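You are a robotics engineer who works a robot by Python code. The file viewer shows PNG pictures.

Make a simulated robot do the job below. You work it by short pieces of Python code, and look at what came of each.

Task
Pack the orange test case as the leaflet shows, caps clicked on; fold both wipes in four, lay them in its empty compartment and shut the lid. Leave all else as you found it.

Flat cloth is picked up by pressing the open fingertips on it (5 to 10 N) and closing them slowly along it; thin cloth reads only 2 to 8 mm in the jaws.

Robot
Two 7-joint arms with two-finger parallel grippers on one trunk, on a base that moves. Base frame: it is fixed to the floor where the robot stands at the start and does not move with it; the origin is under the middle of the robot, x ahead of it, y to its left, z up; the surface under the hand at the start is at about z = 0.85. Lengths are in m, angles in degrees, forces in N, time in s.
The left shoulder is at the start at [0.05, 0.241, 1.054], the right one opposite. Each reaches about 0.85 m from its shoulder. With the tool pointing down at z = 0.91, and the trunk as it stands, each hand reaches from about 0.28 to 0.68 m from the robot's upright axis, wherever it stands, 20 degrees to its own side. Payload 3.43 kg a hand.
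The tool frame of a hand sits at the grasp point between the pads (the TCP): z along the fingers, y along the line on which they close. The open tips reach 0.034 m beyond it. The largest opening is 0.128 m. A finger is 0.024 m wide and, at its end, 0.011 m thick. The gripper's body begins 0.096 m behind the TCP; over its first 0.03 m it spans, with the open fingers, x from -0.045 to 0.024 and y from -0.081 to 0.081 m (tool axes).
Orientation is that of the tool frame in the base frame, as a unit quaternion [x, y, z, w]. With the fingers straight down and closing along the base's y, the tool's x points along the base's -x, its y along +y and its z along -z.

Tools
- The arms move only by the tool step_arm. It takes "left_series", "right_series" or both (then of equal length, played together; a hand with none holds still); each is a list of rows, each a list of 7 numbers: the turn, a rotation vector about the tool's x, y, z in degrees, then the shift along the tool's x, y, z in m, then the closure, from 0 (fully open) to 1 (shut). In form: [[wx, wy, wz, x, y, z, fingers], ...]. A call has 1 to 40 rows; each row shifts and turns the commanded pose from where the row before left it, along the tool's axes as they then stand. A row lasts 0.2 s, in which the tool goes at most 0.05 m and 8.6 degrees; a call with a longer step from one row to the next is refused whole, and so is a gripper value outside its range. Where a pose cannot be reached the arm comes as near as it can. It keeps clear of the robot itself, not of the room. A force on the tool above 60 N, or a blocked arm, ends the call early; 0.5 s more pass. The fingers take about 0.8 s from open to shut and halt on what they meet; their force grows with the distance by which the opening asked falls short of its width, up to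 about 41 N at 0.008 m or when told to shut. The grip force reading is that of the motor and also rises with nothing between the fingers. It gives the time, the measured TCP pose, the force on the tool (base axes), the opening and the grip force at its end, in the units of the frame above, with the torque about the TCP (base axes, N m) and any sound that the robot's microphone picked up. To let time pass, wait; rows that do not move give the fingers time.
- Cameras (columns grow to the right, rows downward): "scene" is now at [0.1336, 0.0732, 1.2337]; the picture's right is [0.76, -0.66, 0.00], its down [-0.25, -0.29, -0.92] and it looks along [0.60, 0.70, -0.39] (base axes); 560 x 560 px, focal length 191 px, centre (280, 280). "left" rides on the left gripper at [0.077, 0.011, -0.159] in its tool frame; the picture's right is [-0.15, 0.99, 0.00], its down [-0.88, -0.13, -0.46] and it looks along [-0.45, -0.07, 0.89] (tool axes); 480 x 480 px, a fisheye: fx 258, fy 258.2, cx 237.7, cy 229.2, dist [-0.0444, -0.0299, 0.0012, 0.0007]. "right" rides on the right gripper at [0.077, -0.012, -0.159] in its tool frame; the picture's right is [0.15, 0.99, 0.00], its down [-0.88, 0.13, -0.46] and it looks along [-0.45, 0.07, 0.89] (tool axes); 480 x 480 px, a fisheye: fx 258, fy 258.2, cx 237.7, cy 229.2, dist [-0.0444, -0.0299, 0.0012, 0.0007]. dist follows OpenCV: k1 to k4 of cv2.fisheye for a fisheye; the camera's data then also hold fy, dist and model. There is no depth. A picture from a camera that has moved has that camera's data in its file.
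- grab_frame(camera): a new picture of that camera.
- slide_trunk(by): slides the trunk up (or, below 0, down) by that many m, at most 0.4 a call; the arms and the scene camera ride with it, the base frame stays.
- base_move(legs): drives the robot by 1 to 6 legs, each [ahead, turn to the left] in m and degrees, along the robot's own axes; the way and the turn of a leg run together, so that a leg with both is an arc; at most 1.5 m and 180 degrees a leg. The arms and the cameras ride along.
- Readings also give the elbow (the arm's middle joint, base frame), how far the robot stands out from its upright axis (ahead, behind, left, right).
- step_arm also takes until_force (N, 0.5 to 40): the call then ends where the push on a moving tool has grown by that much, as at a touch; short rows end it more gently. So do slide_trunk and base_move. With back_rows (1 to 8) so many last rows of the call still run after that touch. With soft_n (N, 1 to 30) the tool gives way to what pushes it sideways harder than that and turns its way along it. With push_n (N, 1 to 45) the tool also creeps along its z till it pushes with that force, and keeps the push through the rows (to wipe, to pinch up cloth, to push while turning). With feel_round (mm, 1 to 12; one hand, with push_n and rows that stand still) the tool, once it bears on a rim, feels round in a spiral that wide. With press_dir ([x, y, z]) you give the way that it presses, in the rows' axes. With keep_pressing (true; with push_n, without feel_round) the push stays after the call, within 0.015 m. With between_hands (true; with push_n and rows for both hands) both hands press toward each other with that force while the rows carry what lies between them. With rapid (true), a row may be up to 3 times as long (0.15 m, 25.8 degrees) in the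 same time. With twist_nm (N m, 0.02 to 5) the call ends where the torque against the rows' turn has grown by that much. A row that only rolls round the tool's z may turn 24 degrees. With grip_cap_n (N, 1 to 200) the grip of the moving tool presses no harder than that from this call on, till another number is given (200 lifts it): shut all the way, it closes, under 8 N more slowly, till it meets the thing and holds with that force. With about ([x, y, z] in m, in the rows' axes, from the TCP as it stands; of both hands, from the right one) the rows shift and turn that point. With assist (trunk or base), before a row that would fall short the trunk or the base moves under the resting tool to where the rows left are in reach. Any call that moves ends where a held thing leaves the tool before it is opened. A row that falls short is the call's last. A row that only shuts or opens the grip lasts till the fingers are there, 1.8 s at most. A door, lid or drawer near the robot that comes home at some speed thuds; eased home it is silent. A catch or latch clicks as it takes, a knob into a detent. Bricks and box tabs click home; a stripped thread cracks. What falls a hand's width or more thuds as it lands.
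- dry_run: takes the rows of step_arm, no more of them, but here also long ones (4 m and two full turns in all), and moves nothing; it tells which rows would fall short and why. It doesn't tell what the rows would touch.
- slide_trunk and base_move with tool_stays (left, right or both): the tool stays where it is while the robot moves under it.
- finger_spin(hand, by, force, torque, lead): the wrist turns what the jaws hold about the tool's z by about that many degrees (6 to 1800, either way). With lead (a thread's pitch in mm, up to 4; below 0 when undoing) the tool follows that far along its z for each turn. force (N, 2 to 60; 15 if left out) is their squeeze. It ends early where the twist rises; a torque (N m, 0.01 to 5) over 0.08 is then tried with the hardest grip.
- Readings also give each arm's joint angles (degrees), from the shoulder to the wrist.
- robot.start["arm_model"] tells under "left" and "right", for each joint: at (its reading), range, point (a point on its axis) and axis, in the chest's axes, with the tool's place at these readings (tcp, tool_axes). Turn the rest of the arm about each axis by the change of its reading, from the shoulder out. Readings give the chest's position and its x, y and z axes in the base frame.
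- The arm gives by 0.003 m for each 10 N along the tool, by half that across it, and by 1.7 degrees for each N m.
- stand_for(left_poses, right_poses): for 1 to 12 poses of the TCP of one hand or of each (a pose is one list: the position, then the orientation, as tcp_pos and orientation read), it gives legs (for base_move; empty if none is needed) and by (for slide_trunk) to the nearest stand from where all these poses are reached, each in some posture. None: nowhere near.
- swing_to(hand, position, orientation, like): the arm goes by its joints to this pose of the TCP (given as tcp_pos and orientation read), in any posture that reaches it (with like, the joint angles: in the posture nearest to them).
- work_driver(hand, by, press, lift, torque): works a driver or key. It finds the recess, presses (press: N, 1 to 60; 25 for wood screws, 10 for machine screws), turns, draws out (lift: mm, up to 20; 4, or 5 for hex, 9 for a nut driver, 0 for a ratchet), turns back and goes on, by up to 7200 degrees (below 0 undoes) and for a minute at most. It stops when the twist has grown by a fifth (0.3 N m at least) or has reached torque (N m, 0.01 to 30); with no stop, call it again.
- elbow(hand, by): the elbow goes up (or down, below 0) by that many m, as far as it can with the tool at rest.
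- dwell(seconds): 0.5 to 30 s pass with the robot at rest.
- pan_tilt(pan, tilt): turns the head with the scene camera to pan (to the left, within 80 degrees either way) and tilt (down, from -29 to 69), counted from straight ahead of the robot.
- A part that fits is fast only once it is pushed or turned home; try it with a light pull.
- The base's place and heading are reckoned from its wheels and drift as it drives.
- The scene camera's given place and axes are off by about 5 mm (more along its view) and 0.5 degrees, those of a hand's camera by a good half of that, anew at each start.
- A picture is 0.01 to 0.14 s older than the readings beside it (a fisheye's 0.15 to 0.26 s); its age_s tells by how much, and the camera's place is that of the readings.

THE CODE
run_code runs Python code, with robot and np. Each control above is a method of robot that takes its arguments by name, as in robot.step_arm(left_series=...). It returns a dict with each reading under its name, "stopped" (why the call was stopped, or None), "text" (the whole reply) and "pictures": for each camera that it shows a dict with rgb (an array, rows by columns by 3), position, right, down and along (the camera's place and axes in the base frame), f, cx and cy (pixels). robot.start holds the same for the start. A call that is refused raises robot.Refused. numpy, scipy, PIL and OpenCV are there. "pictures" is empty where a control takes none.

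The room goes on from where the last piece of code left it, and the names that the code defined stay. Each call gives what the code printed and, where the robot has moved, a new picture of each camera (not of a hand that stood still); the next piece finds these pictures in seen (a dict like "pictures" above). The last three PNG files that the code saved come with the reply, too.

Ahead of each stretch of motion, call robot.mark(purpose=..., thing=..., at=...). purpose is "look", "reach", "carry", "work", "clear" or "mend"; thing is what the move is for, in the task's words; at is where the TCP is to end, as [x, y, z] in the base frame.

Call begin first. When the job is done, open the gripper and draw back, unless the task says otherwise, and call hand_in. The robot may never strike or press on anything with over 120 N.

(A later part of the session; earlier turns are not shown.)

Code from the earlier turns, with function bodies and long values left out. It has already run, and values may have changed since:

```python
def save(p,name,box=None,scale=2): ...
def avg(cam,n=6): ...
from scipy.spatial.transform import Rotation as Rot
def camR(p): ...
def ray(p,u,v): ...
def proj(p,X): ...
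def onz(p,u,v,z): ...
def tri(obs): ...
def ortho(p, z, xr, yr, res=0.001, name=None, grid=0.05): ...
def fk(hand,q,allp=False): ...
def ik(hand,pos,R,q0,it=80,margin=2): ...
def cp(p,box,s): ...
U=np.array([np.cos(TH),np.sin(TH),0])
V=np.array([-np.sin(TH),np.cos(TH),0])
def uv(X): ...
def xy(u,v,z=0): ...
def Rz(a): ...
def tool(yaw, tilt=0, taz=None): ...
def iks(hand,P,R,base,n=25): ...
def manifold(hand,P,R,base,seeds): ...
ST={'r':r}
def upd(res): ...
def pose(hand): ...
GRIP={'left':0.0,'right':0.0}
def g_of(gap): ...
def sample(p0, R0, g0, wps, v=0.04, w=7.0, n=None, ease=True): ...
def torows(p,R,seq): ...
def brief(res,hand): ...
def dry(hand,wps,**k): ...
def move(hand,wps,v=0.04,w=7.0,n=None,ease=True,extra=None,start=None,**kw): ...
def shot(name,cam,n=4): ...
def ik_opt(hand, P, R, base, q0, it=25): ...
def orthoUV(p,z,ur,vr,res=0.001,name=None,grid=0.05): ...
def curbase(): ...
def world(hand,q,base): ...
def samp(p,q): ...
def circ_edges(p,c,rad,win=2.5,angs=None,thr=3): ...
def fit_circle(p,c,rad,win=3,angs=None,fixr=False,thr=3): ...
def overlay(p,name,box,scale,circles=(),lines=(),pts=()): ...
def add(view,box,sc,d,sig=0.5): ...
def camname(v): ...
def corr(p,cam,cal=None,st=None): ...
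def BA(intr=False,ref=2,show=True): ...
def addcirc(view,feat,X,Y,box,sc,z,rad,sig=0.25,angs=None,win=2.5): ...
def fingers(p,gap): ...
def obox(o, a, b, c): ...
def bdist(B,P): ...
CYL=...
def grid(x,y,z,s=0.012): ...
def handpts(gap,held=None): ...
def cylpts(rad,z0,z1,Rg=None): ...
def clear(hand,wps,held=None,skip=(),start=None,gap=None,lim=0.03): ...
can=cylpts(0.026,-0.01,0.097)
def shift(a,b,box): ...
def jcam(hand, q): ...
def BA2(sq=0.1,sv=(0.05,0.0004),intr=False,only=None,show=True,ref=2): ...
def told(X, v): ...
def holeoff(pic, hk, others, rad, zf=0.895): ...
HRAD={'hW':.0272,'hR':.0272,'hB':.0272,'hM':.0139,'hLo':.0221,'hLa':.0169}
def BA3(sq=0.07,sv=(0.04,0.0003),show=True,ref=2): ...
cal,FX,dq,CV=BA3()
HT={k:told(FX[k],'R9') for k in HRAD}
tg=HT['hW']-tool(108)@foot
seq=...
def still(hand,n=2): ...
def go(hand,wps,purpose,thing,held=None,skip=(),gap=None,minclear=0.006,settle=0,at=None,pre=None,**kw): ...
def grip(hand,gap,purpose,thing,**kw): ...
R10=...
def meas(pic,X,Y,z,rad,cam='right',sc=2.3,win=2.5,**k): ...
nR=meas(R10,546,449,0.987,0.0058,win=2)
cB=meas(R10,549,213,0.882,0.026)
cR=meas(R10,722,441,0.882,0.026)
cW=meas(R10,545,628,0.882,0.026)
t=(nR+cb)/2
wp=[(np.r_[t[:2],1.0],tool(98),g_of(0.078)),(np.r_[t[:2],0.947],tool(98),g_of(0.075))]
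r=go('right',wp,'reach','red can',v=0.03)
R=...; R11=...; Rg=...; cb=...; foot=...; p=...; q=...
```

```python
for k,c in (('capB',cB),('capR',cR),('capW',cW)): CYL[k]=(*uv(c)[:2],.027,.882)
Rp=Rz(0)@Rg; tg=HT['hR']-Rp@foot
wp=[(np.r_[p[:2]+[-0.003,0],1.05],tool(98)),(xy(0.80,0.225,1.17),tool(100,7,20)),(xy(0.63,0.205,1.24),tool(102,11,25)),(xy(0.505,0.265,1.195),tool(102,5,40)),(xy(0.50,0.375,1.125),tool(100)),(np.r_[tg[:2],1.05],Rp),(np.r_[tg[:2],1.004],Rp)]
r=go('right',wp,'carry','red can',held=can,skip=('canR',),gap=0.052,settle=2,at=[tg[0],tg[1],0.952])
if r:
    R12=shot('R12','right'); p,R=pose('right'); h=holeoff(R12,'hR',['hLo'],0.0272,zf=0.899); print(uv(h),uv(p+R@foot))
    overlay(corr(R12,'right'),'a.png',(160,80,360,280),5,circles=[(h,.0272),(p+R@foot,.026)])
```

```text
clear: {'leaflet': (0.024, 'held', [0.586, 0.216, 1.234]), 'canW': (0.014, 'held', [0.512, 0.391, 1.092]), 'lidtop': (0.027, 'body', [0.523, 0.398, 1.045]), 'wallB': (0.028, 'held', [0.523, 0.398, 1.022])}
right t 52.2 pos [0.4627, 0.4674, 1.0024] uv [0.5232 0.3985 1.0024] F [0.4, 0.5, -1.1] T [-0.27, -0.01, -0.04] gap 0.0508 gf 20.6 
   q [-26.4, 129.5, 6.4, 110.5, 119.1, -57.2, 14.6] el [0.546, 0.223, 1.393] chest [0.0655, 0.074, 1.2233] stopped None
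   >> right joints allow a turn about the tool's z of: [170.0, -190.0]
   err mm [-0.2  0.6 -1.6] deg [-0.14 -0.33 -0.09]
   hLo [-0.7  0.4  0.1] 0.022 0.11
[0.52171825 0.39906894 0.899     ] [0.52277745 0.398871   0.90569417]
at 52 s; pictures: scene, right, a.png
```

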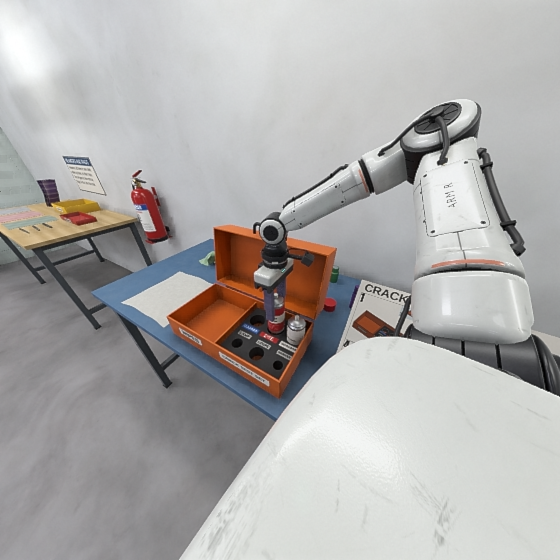

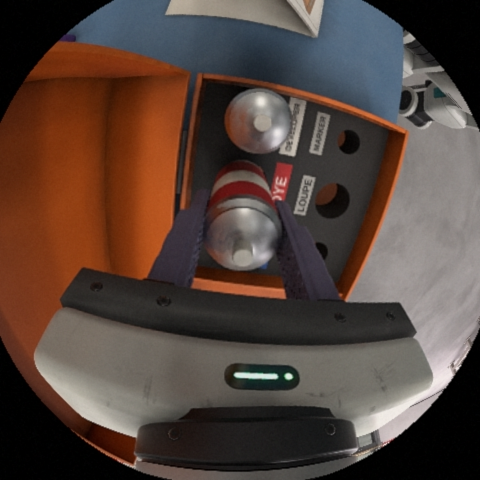

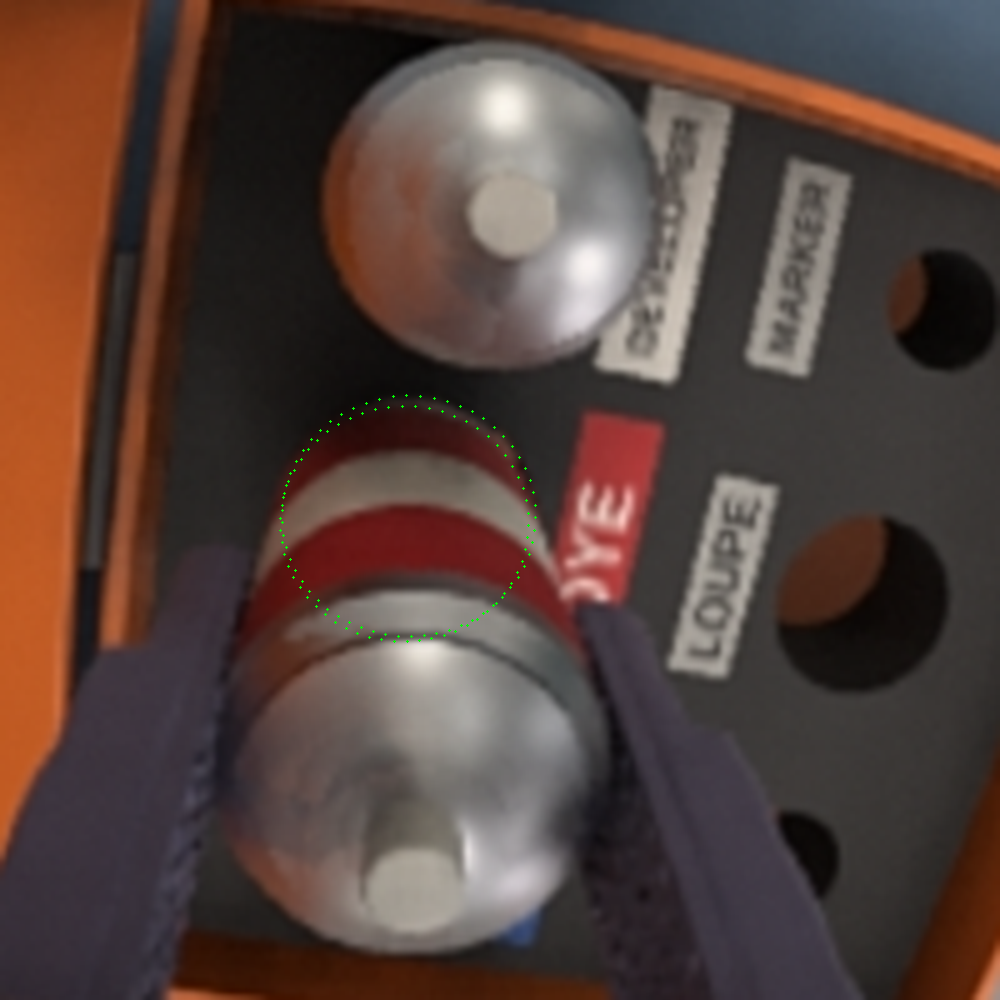

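```python
def lower(hand,xy_,Rr,z1,thing,step=0.005,f=7,purpose='carry'):
    p,R=pose(hand); g=GRIP[hand]
    seq=[(np.r_[xy_[:2],p[2]-0.002],Rr,g)]+[(np.r_[xy_[:2],z],Rr,g) for z in np.arange(p[2]-0.002-step,z1-1e-4,-step)]
    robot.mark(purpose=purpose,thing=thing,at=[float(xy_[0]),float(xy_[1]),float(z1)])
    res=upd(robot.step_arm(**{hand+'_series':torows(p,R,seq)},until_force=f)); brief(res,hand); return res
tg=(h+HT['hR'])/2-R@foot
r=lower('right',tg,R,0.942,'red can')
```

```text
right t 53.6 pos [0.462, 0.467, 0.9956] uv [0.5225 0.3982 0.9956] F [1.3, 1.2, -1.8] T [-0.44, 0.24, 0.1] gap 0.0508 gf 20.4 
   q [-27.5, 129.3, 6.6, 110.6, 118.4, -56.4, 14.9] el [0.547, 0.226, 1.39] chest [0.0654, 0.0739, 1.2232] stopped stopped in row 4 (right hand): the force on the tool changed by as much as was asked; the commanded pose now lies on the row's line, as far along as the tool got
   >> right joints allow a turn about the tool's z of: [170.0, -190.0]
   >> stopped in row 4 (right hand): the force on the tool changed by as much as was asked; the commanded pose now lies on the row's line, as far along as the tool got
at 54 s; pictures: scene, right
```

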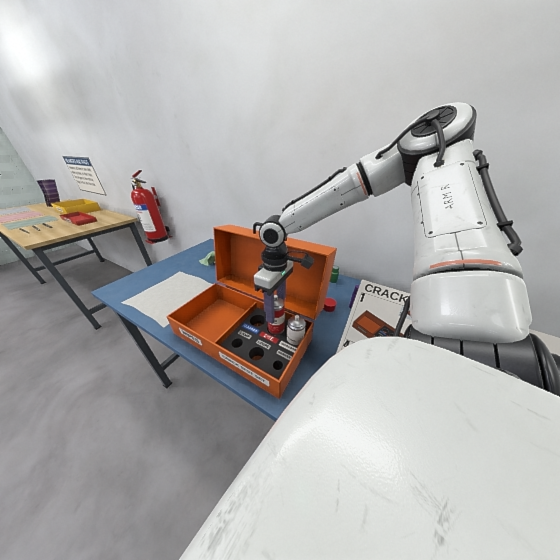

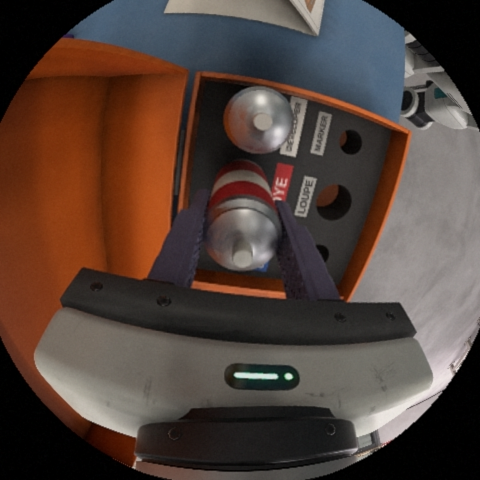

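```python
R13=shot('R13','right',8); p,R=pose('right'); h=holeoff(R13,'hR',['hLo','hM'],0.0272,zf=0.899); print(uv(h),uv(p+R@foot))
im=np.clip(255*(R13['rgb']/255.)**0.6*1.3,0,255).astype(np.uint8)
save(im,'a.png',(195,140,290,220),11)
save(np.clip(255*(R12['rgb']/255.)**0.6*1.3,0,255).astype(np.uint8),'b.png',(195,140,290,220),11)
```

```text
hLo [-0.8 -0.8  0.1] 0.022 0.11
   hM [-0.5 -0.8  0.2] 0.0139 0.1
[0.52161523 0.39792963 0.899     ] [0.5220278  0.39857182 0.89889417]
at 54 s; pictures: a.png, b.png
```

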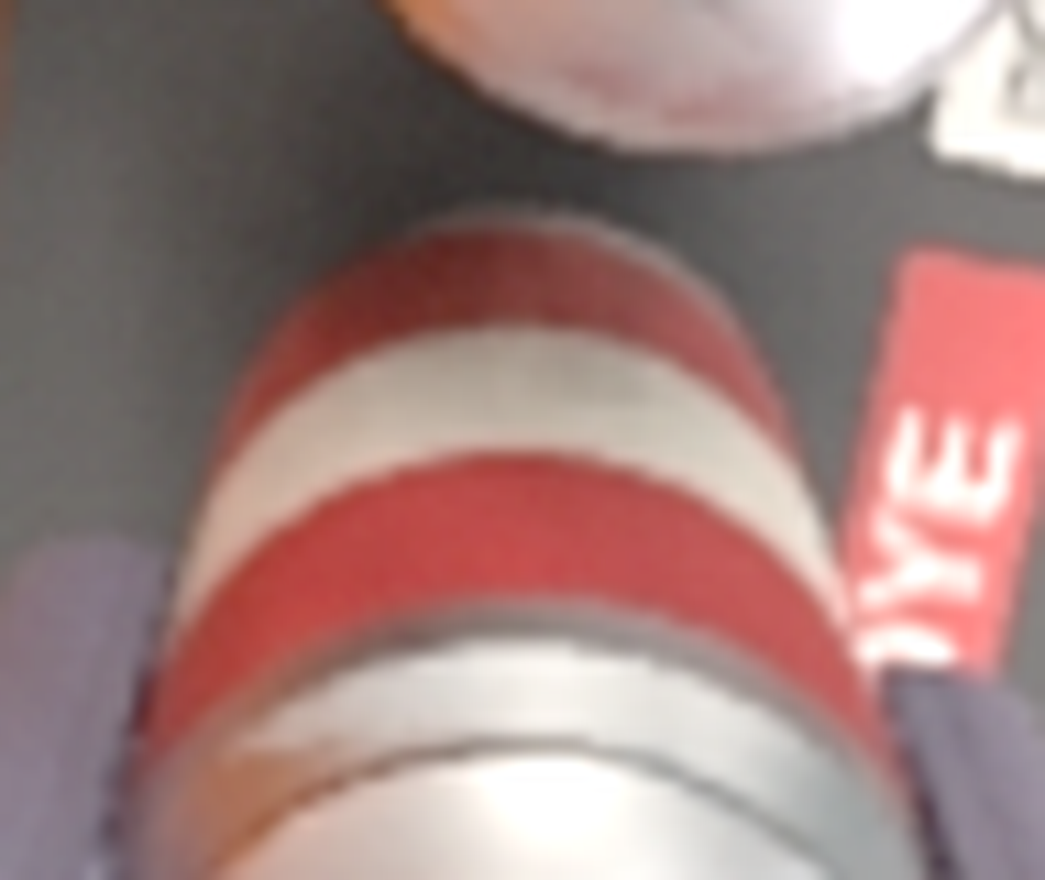

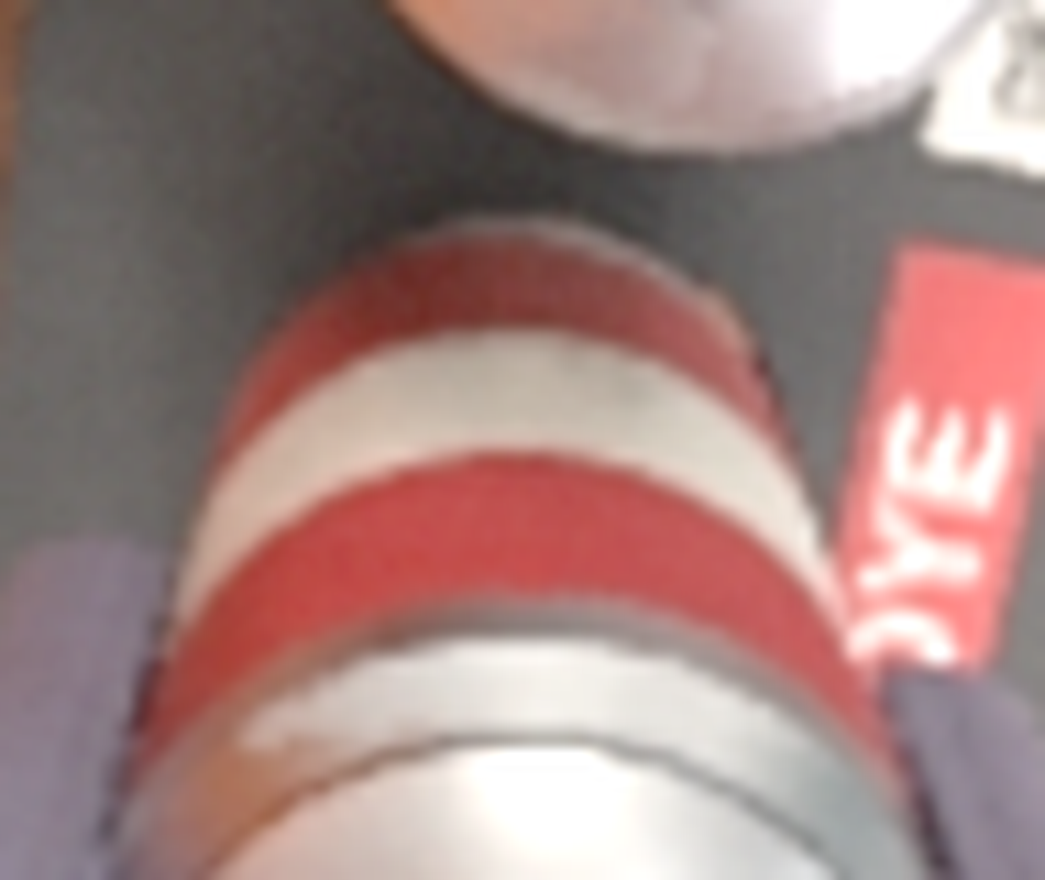

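```python
p,R=pose('right'); t=p+V*0.0014-U*0.0002
seq=[(np.r_[t[:2],p[2]+0.001],R,1.0),(np.r_[t[:2],p[2]+0.0005],R,1.0)]+[(np.r_[t[:2],z],R,1.0) for z in np.arange(p[2]-0.004,0.941,-0.005)]
robot.mark(purpose='carry',thing='red can',at=[t[0],t[1],0.952])
r=upd(robot.step_arm(right_series=torows(p,R,seq),until_force=7)); brief(r,'right')
```

```text
right t 56.7 pos [0.4617, 0.4687, 0.9517] uv [0.5224 0.3999 0.9517] F [0.2, 1.7, -2.3] T [-0.35, 0.0, 0.04] gap 0.0508 gf 20.2 
   q [-35.5, 129.2, 7.6, 109.8, 114.6, -50.3, 17.1] el [0.548, 0.248, 1.373] chest [0.0653, 0.0739, 1.2232] stopped stopped in row 13 (right hand): the force on the tool changed by as much as was asked; the commanded pose now lies on the row's line, as far along as the tool got
   >> right joints allow a turn about the tool's z of: [170.0, -190.0]
   >> stopped in row 13 (right hand): the force on the tool changed by as much as was asked; the commanded pose now lies on the row's line, as far along as the tool got
at 57 s; pictures: scene, right
```

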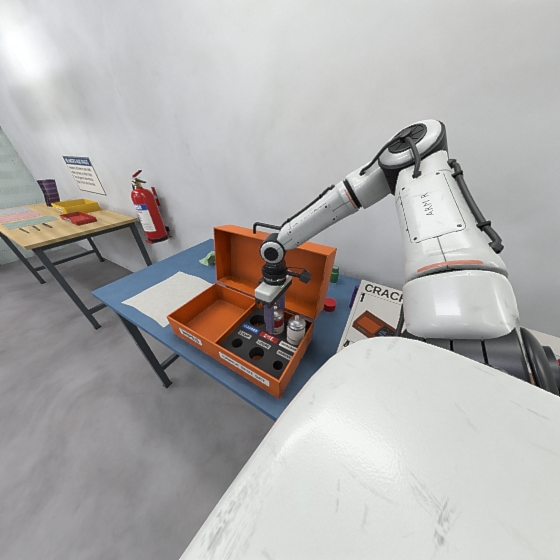

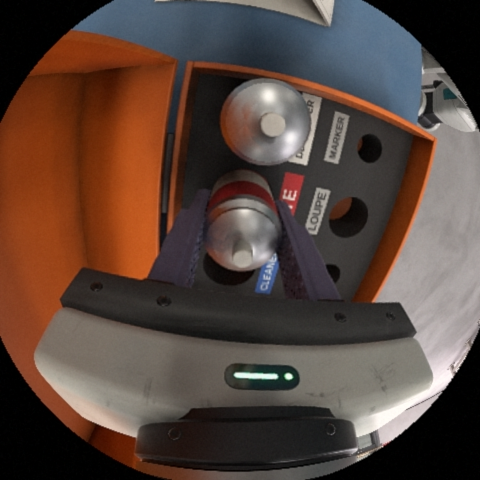

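```python
grip('right',0.068,'clear','red can'); R14=shot('R14','right')
CYL['canR']=(0.5224,0.3995,.026,.992); CYL['canB']=(0.829,-0.032,.026,.989)
p,R=pose('right')
wp=[(np.r_[p[:2],1.04],tool(98)),(xy(0.51,0.30,1.14),tool(98,3,40)),(xy(0.62,0.17,1.195),tool(96,8,15),g_of(0.075)),(xy(0.77,0.03,1.15),tool(94,5,0),g_of(0.08)),(xy(0.829,-0.032,1.06),tool(92),g_of(0.08))]
r=go('right',wp,'reach','blue can',settle=2)
if r:
    R15=shot('R15','right'); save(R15,'a.png',None,2.3); q=corr(R15,'right')
    nB,rr,md,n=fit_circle(q,xy(0.829,-0.032,0.987),0.0058,win=3); print(uv(nB),rr,md)
```

```text
right t 57.4 pos [0.4617, 0.4688, 0.9517] uv [0.5225 0.4    0.9517] F [0.3, 1.8, -0.3] T [-0.37, 0.01, 0.05] gap 0.0677 gf 0.1 
   q [-35.5, 129.2, 7.6, 109.8, 114.6, -50.3, 17.1] el [0.548, 0.248, 1.373] chest [0.0654, 0.074, 1.2233] stopped None
   >> right joints allow a turn about the tool's z of: [170.0, -190.0]
clear: {'lidlow': (0.015, 'finger', [0.522, 0.4, 0.959]), 'wallB': (0.009, 'finger', [0.522, 0.4, 0.959]), 'canR': (0.008, 'finger', [0.522, 0.4, 1.021]), 'lidtop': (0.029, 'body', [0.522, 0.4, 1.021])}
right t 61.9 pos [0.824, 0.0818, 1.0584] uv [ 0.8274 -0.0337  1.0584] F [0.5, 2.1, 0.0] T [-0.52, -0.08, 0.02] gap 0.0806 gf 0.1 
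   q [71.7, 129.4, -78.8, 69.5, 102.2, -91.1, -61.4] el [0.557, -0.055, 1.285] chest [0.0652, 0.074, 1.2238] stopped None
   >> right joints allow a turn about the tool's z of: [250.0, -110.0]
   err mm [-1.4 -1.9 -1.6] deg [ 0.32  0.17 -0.06]
[ 0.82945002 -0.03204584  0.987     ] 0.00550416129772794 0.12692344372477715
at 62 s; pictures: scene, right, a.png
```

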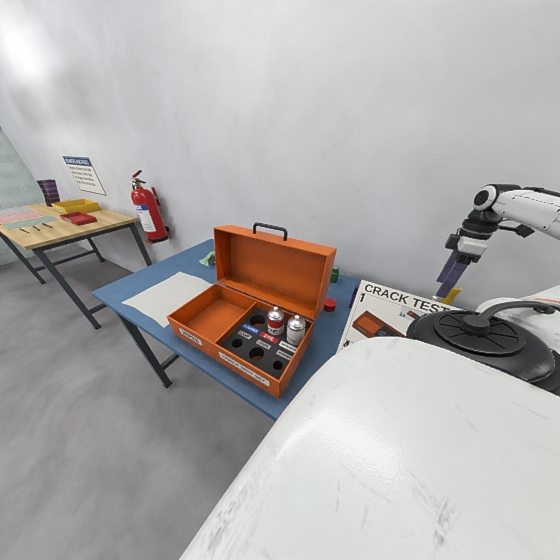

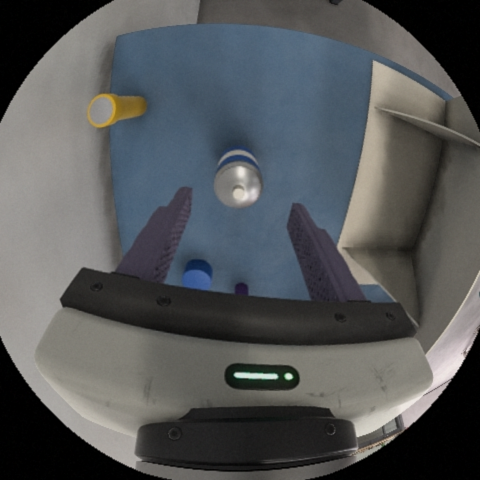

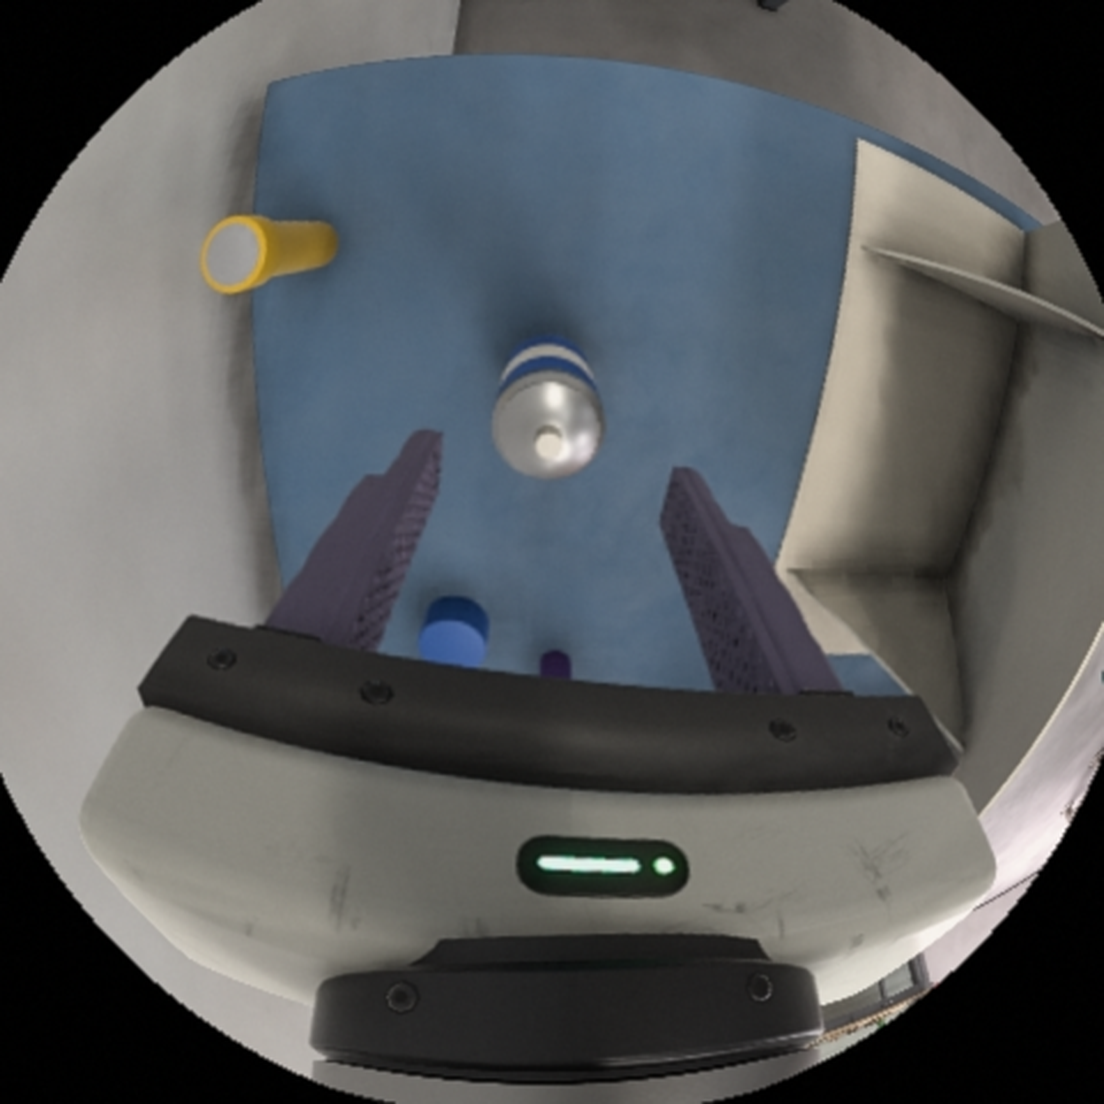

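```python
t=nB+V*0.0005
wp=[(np.r_[t[:2],1.0],tool(92),g_of(0.078)),(np.r_[t[:2],0.947],tool(92),g_of(0.075))]
r=go('right',wp,'reach','blue can',v=0.03)
grip('right',None,'reach','blue can',grip_cap_n=22); R16=shot('R16','right')
q=corr(R16,'right'); p,R=pose('right'); cb,rr,md,n=fit_circle(q,np.r_[p[:2],0.85],0.026,angs=np.arange(-88-60,-88+61,5),fixr=True); foot=R.T@(cb-p); print('foot in tool',foot,md)
print('vs red', shift(R11,R16,(215,195,270,262)))
Rg=R.copy(); Rp=Rz(6)@Rg; tg=HT['hB']-Rp@foot+V*0.0012
if 0.049<ST['r']['right_finger_gap']<0.053:
    wp=[(np.r_[p[:2]+[-0.003,0],1.05],tool(92)),(xy(0.76,0.06,1.19),tool(94,8,5)),(xy(0.62,0.17,1.25),tool(98,12,15)),(xy(0.505,0.27,1.205),tool(100,5,40)),(xy(0.505,0.435,1.135),tool(99)),(np.r_[tg[:2],1.05],Rp),(np.r_[tg[:2],1.004],Rp)]
    r=go('right',wp,'carry','blue can',held=can,skip=('canB',),gap=0.052,settle=2,at=[tg[0],tg[1],0.952])
    if r:
        R17=shot('R17','right'); p,R=pose('right'); h=holeoff(R17,'hB',['hLa','hLo'],0.0272,zf=0.899); print(uv(h),uv(p+R@foot))
        overlay(corr(R17,'right'),'a.png',(160,80,360,280),5,circles=[(h,.0272),(p+R@foot,.026)])
```

```text
clear: {'canB': (0.011, 'finger', [0.829, -0.032, 0.952])}
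right t 63.3 pos [0.8265, 0.0849, 0.9473] uv [ 0.8303 -0.031   0.9473] F [0.8, 1.3, 1.3] T [-0.33, 0.15, 0.05] gap 0.0749 gf 0.0 
   q [80.9, 126.4, -98.6, 70.3, 100.4, -77.1, -60.4] el [0.566, -0.05, 1.247] chest [0.0654, 0.0739, 1.2238] stopped None
   >> right joints allow a turn about the tool's z of: [240.0, -110.0]
   err mm [0.7 0.7 0.3] deg [-0.16 -0.   -0.22]
right t 64.9 pos [0.8262, 0.0848, 0.9471] uv [ 0.83   -0.031   0.9471] F [0.5, 0.9, 0.8] T [-0.2, 0.14, 0.04] gap 0.0518 gf 19.8 
   q [80.9, 126.5, -98.6, 70.4, 100.4, -77.0, -60.4] el [0.566, -0.05, 1.247] chest [0.0654, 0.0739, 1.2237] stopped None
   >> right joints allow a turn about the tool's z of: [240.0, -110.0]
foot in tool [7.72338759e-05 2.55095064e-04 9.71006181e-02] 0.2191492670615442
vs red (array([-0.32, -0.92], dtype=float32), 0.955)
clear: {'canR': (0.012, 'held', [0.517, 0.462, 1.092]), 'lidtop': (0.029, 'body', [0.524, 0.472, 1.045]), 'div': (0.008, 'held', [0.524, 0.472, 1.022]), 'wallB': (0.028, 'held', [0.524, 0.472, 1.022])}
right t 66.7 pos [0.8173, 0.0899, 1.0774] uv [ 0.8219 -0.0247  1.0774] F [1.2, 1.1, -1.5] T [-0.38, 0.13, 0.21] gap 0.0281 gf 0.1 
   q [70.1, 131.1, -75.3, 73.6, 101.6, -91.9, -58.6] el [0.551, -0.059, 1.293] chest [0.0655, 0.074, 1.2237] stopped stopped in row 4 (right hand): the held thing left the tool; the commanded pose is now the measured one
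   >> right joints allow a turn about the tool's z of: [250.0, -110.0]
   >> stopped in row 4 (right hand): the held thing left the tool; the commanded pose is now the measured one
   err mm [ 364.3 -450.7   73.4] deg [ 0.1  -1.45 -5.51]
   hLa [-8.6  5.  -0.1] 0.0149 0.37
   hLo [ 20.3 -22.    0.1] 0.0204 0.67
[0.52820606 0.4615173  0.899     ] [ 0.82401702 -0.0253405   0.980325  ]
at 67 s; pictures: scene, right, a.png
```

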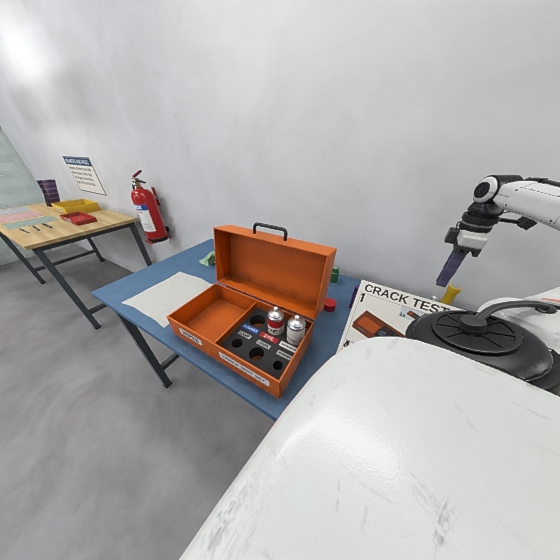

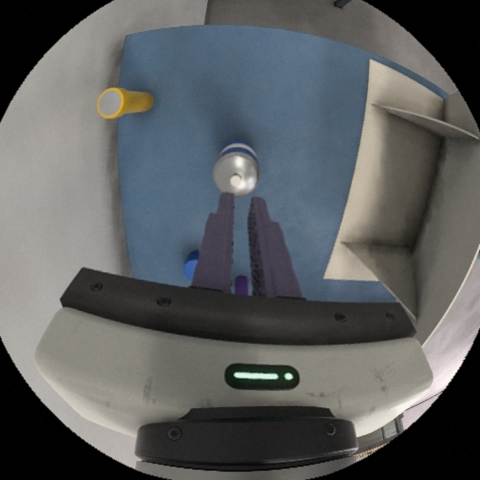

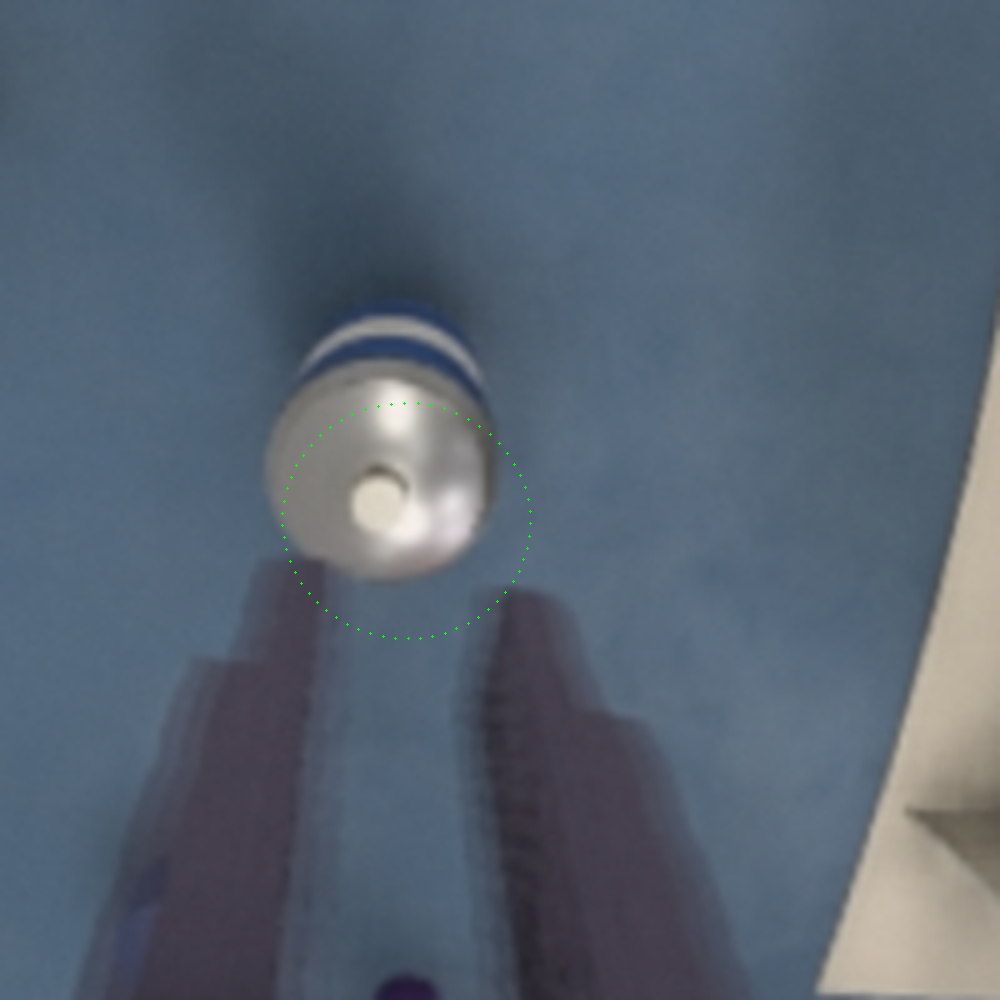

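```python
R18=shot('R18','right'); q=corr(R18,'right'); print(pose('right')[0],R18['position'])
nB2,rr,md,n=fit_circle(q,xy(0.829,-0.032,0.987),0.0058,win=4); print(uv(nB2),rr,md)
a=np.hstack([R16['rgb'][140:310,170:320],R11['rgb'][140:310,170:320]]); save(a,'a.png',None,4); save(R18,'b.png',None,2)
```

```text
[0.8173 0.0899 1.0774] [0.8272 0.0136 1.2382]
[ 0.82986911 -0.03117477  0.987     ] 0.005598470755347842 0.17657163191296738
at 68 s; pictures: a.png, b.png
```

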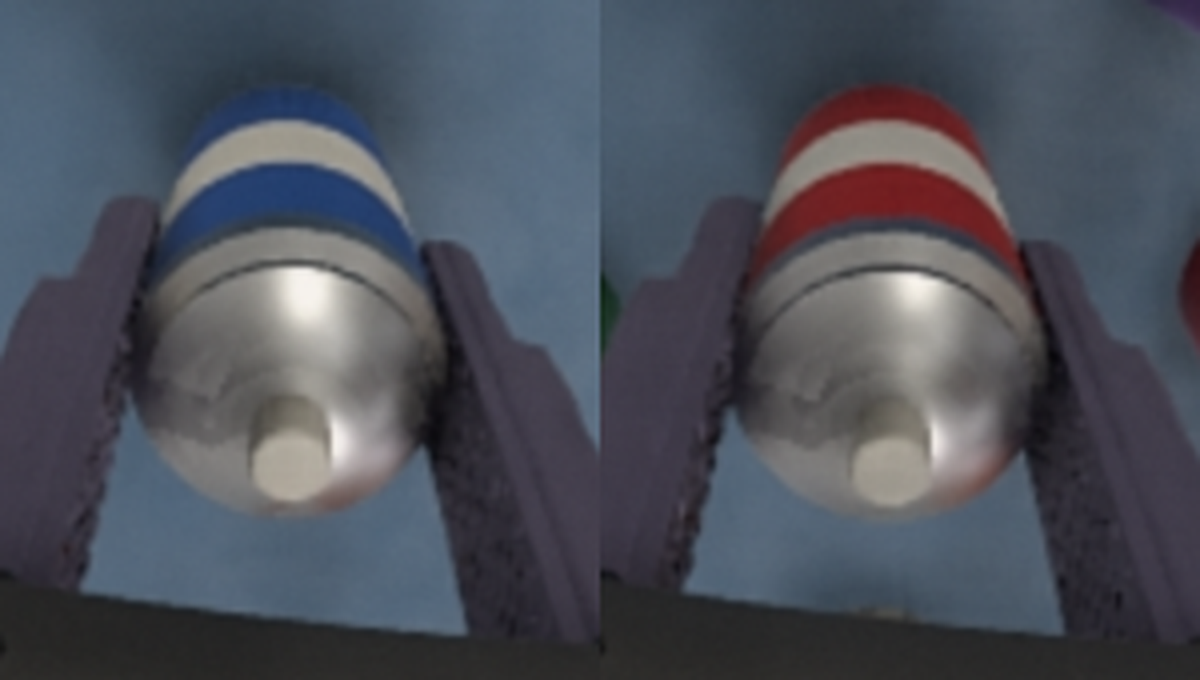

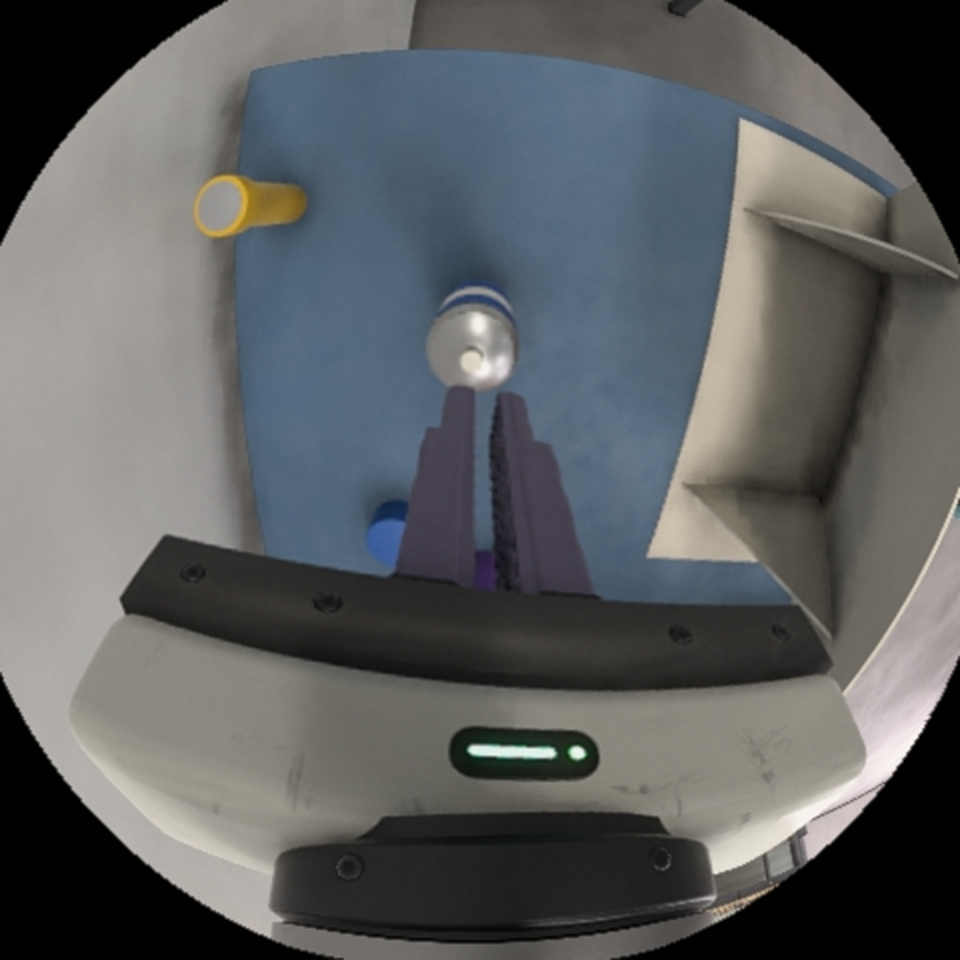

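```python
GRIP['right']=g_of(0.03); t=nB2+V*0.0003
wp=[(np.r_[t[:2],1.055],tool(92),g_of(0.08)),(np.r_[t[:2],1.035],tool(92),g_of(0.08)),(np.r_[t[:2],1.0],tool(92),g_of(0.08)),(np.r_[t[:2],0.944],tool(92),g_of(0.078))]
r=go('right',wp,'mend','blue can',v=0.02,pre=[[0,0,0,0,0,0,g_of(0.08)]],skip=('canB',))
grip('right',None,'mend','blue can',grip_cap_n=200); R16=shot('R16','right')
q=corr(R16,'right'); p,R=pose('right'); cb,rr,md,n=fit_circle(q,np.r_[p[:2],0.85],0.026,angs=np.arange(-88-60,-88+61,5),fixr=True); foot=R.T@(cb-p); print('foot in tool',foot,md)
```

```text
clear: {}
right t 70.8 pos [0.8264, 0.0852, 0.9439] uv [ 0.8302 -0.0306  0.9439] F [0.7, 2.5, 1.0] T [-0.61, 0.1, 0.05] gap 0.0788 gf 0.1 
   q [81.6, 126.4, -99.2, 70.2, 100.5, -76.7, -60.8] el [0.566, -0.05, 1.245] chest [0.0654, 0.074, 1.2238] stopped None
   >> right joints allow a turn about the tool's z of: [240.0, -110.0]
   err mm [ 0.3  0.3 -0.1] deg [0.16 0.   0.11]
right t 72.2 pos [0.8264, 0.0854, 0.9441] uv [ 0.8302 -0.0304  0.9441] F [0.8, 2.2, 0.8] T [-0.56, 0.11, 0.04] gap 0.0511 gf 40.9 
   q [81.5, 126.5, -99.2, 70.3, 100.4, -76.6, -60.8] el [0.566, -0.051, 1.245] chest [0.0654, 0.074, 1.2237] stopped None
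   >> right joints allow a turn about the tool's z of: [240.0, -110.0]
foot in tool [-4.82252381e-04 -1.64902260e-05  9.41008813e-02] 0.5256274050229921
at 72 s; pictures: scene, right
```

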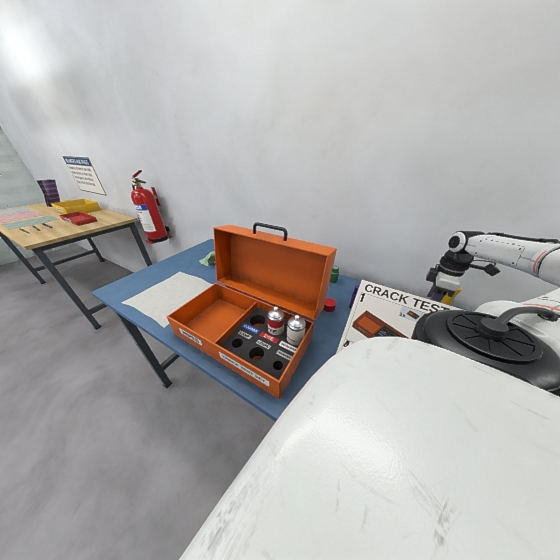

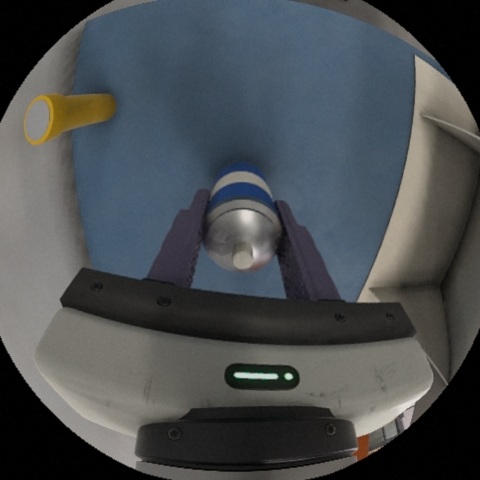

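```python
Rg=R.copy()
r=go('right',[(p+[0,0,0.025],R)],'carry','blue can',v=0.008,skip=('canB',),settle=2)
R19=shot('R19','right'); print(shift(R16,R19,(215,195,270,262)),shift(R16,R19,(220,165,262,200)))
a=np.hstack([R16['rgb'][140:310,170:320],R19['rgb'][140:310,170:320]]); save(a,'a.png',None,4)
```

```text
clear: {}
right t 73.7 pos [0.826, 0.0849, 0.9687] uv [ 0.8298 -0.0309  0.9687] F [1.5, 2.1, -5.9] T [-0.49, 0.24, -0.07] gap 0.0511 gf 41.0 
   q [79.3, 127.4, -94.6, 71.0, 100.6, -79.7, -60.6] el [0.563, -0.053, 1.254] chest [0.0656, 0.074, 1.2237] stopped None
   >> right joints allow a turn about the tool's z of: [240.0, -110.0]
   err mm [-0.4 -0.5 -0.4] deg [-0.  0. -0.]
(array([ 0.05, -0.  ], dtype=float32), 0.993) (array([-0.07, -0.05], dtype=float32), 0.997)
at 74 s; pictures: scene, right, a.png
```

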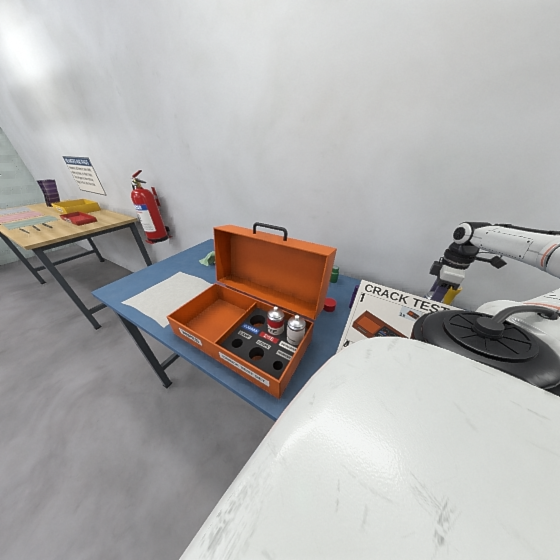

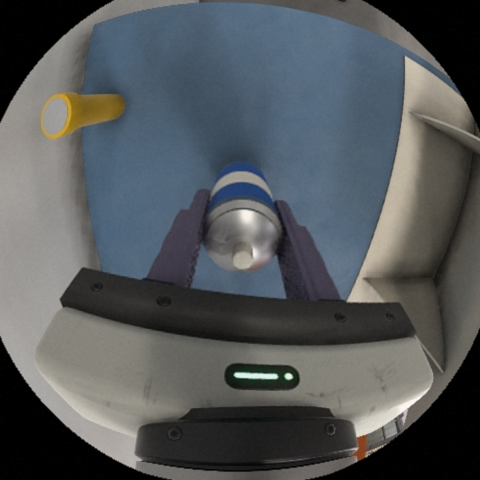

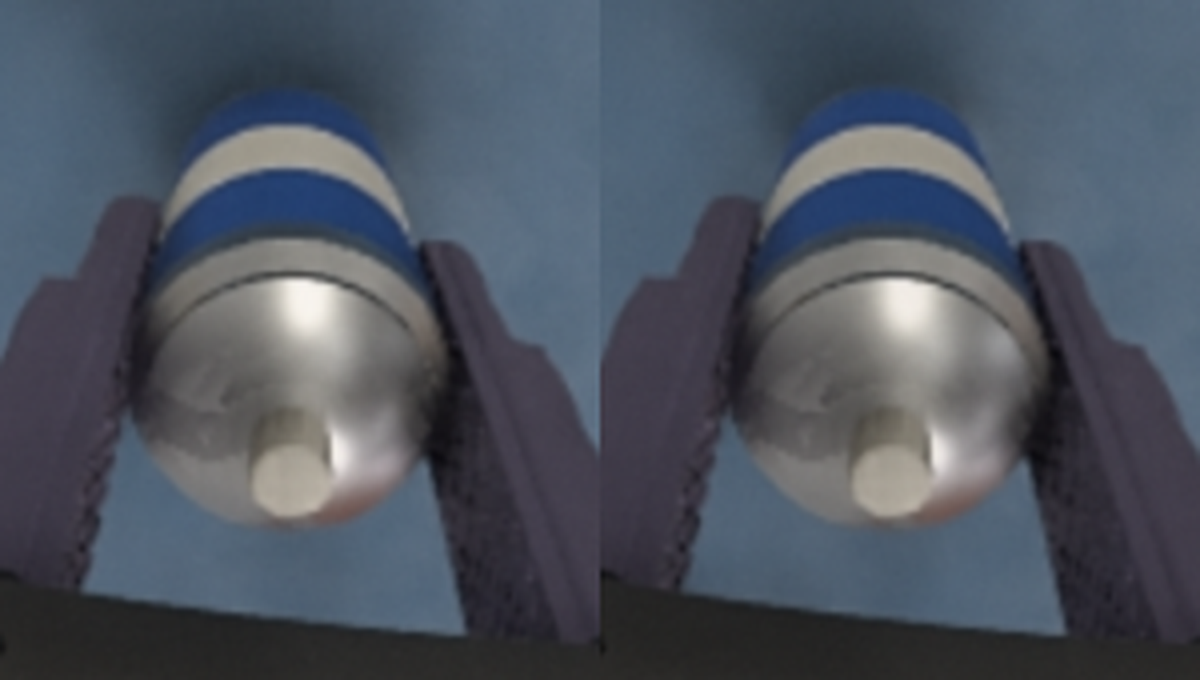

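```python
p,R=pose('right'); Rp=Rz(6)@Rg; tg=HT['hB']-Rp@foot+V*0.0012
wp=[(np.r_[p[:2]+[-0.006,0],1.06],tool(92)),(xy(0.76,0.06,1.19),tool(94,6,5)),(xy(0.62,0.17,1.245),tool(98,9,15)),(xy(0.505,0.27,1.205),tool(100,4,40)),(xy(0.505,0.435,1.135),tool(99)),(np.r_[tg[:2],1.05],Rp),(np.r_[tg[:2],1.002],Rp)]
r=go('right',wp,'carry','blue can',held=can,skip=('canB',),gap=0.052,settle=2,at=[tg[0],tg[1],0.949],v=0.03)
if r and not r['stopped']:
    R20=shot('R20','right'); p,R=pose('right'); h=holeoff(R20,'hB',['hLa','hLo'],0.0272,zf=0.899); print(uv(h),uv(p+R@foot))
    print(shift(R16,R20,(215,195,270,262)),shift(R16,R20,(225,170,258,200)))
    overlay(corr(R20,'right'),'a.png',(160,80,360,280),5,circles=[(h,.0272),(p+R@foot,.026)])
```

```text
clear: {'leaflet': (0.029, 'held', [0.57, 0.205, 1.237]), 'canR': (0.011, 'held', [0.517, 0.462, 1.091]), 'lidtop': (0.029, 'body', [0.523, 0.471, 1.043]), 'div': (0.009, 'held', [0.523, 0.471, 1.002]), 'wallB': (0.029, 'held', [0.523, 0.471, 1.002])}
right t 80.7 pos [0.4532, 0.54, 1.0014] uv [0.5239 0.4717 1.0014] F [0.2, 1.6, -2.3] T [-0.48, -0.04, 0.1] gap 0.0511 gf 40.4 
   q [-43.4, 133.7, 22.0, 94.2, 122.3, -61.6, 11.6] el [0.529, 0.281, 1.371] chest [0.0655, 0.0741, 1.2242] stopped None
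   >> right joints allow a turn about the tool's z of: [170.0, -190.0]
   err mm [ 0.5  0.4 -0.6] deg [-0.18  0.15  0.08]
   hLa [-1.1 -1.2 -0.1] 0.0169 0.11
   hLo [-1.  -0.9  0.1] 0.022 0.11
[0.52236916 0.469845   0.899     ] [0.52381607 0.47203014 0.90729865]
(array([ 0.13, -0.47], dtype=float32), 0.899) (array([-0.42,  0.24], dtype=float32), 0.928)
at 81 s; pictures: scene, right, a.png
```

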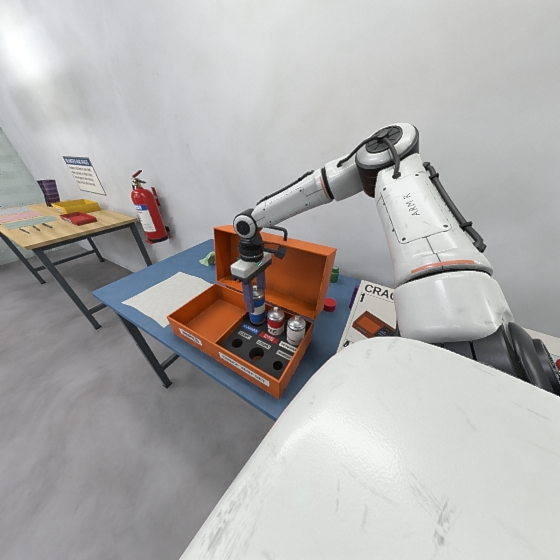

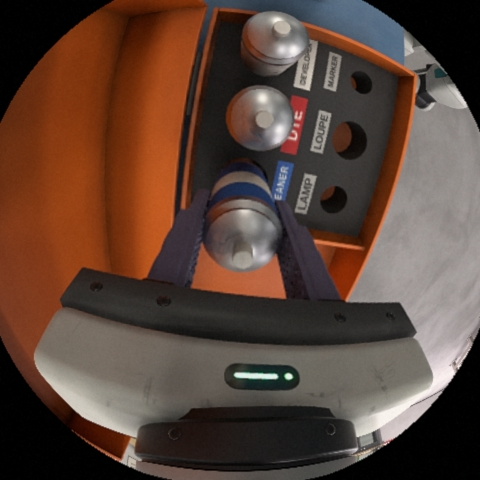

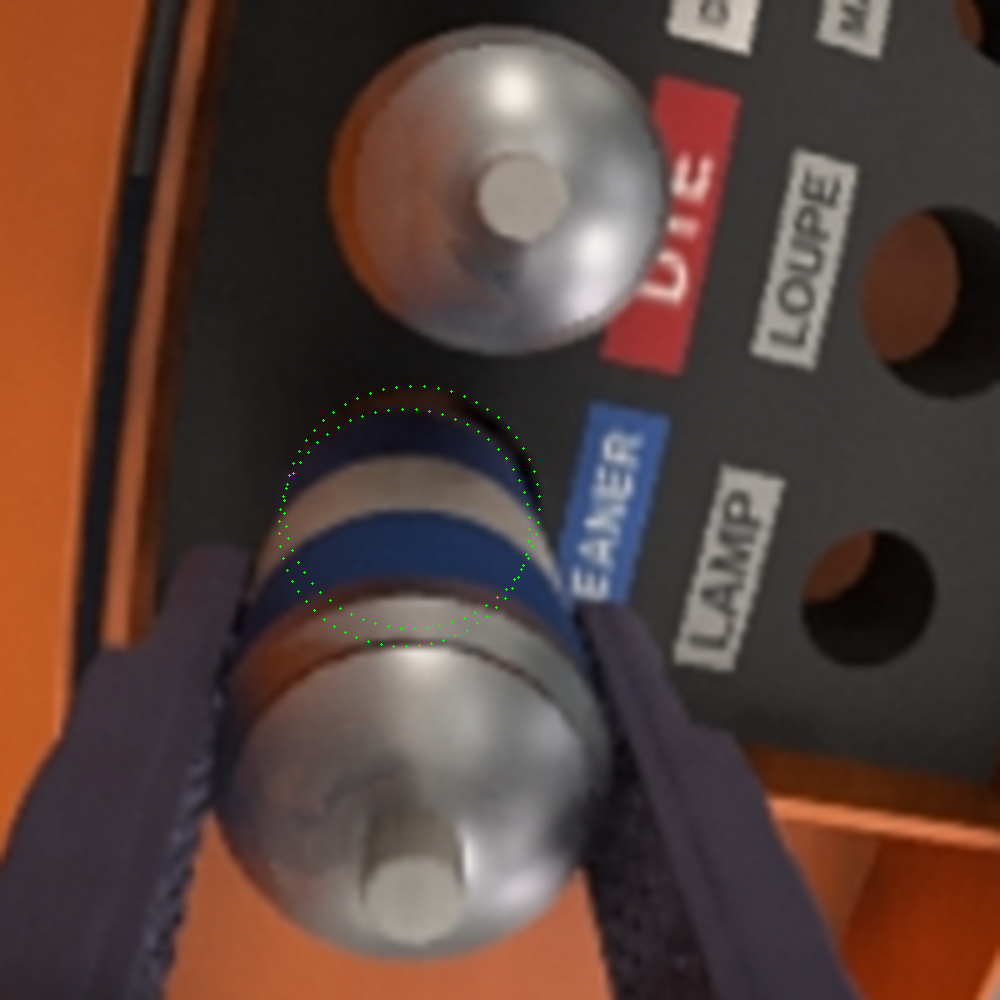

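```python
tg=h+V*0.0006+U*0.0001-R@foot
r=lower('right',tg,R,0.938,'blue can')
```

```text
right t 83.8 pos [0.4523, 0.5388, 0.9497] uv [0.5229 0.4706 0.9497] F [0.9, 0.5, -0.8] T [-0.2, 0.17, 0.04] gap 0.0511 gf 40.2 
   q [-50.4, 134.0, 21.8, 94.1, 119.6, -54.9, 13.1] el [0.528, 0.299, 1.35] chest [0.0654, 0.074, 1.2241] stopped stopped in row 13 (right hand): the force on the tool changed by as much as was asked; the commanded pose now lies on the row's line, as far along as the tool got
   >> right joints allow a turn about the tool's z of: [170.0, -190.0]
   >> stopped in row 13 (right hand): the force on the tool changed by as much as was asked; the commanded pose now lies on the row's line, as far along as the tool got
at 84 s; pictures: scene, right
```

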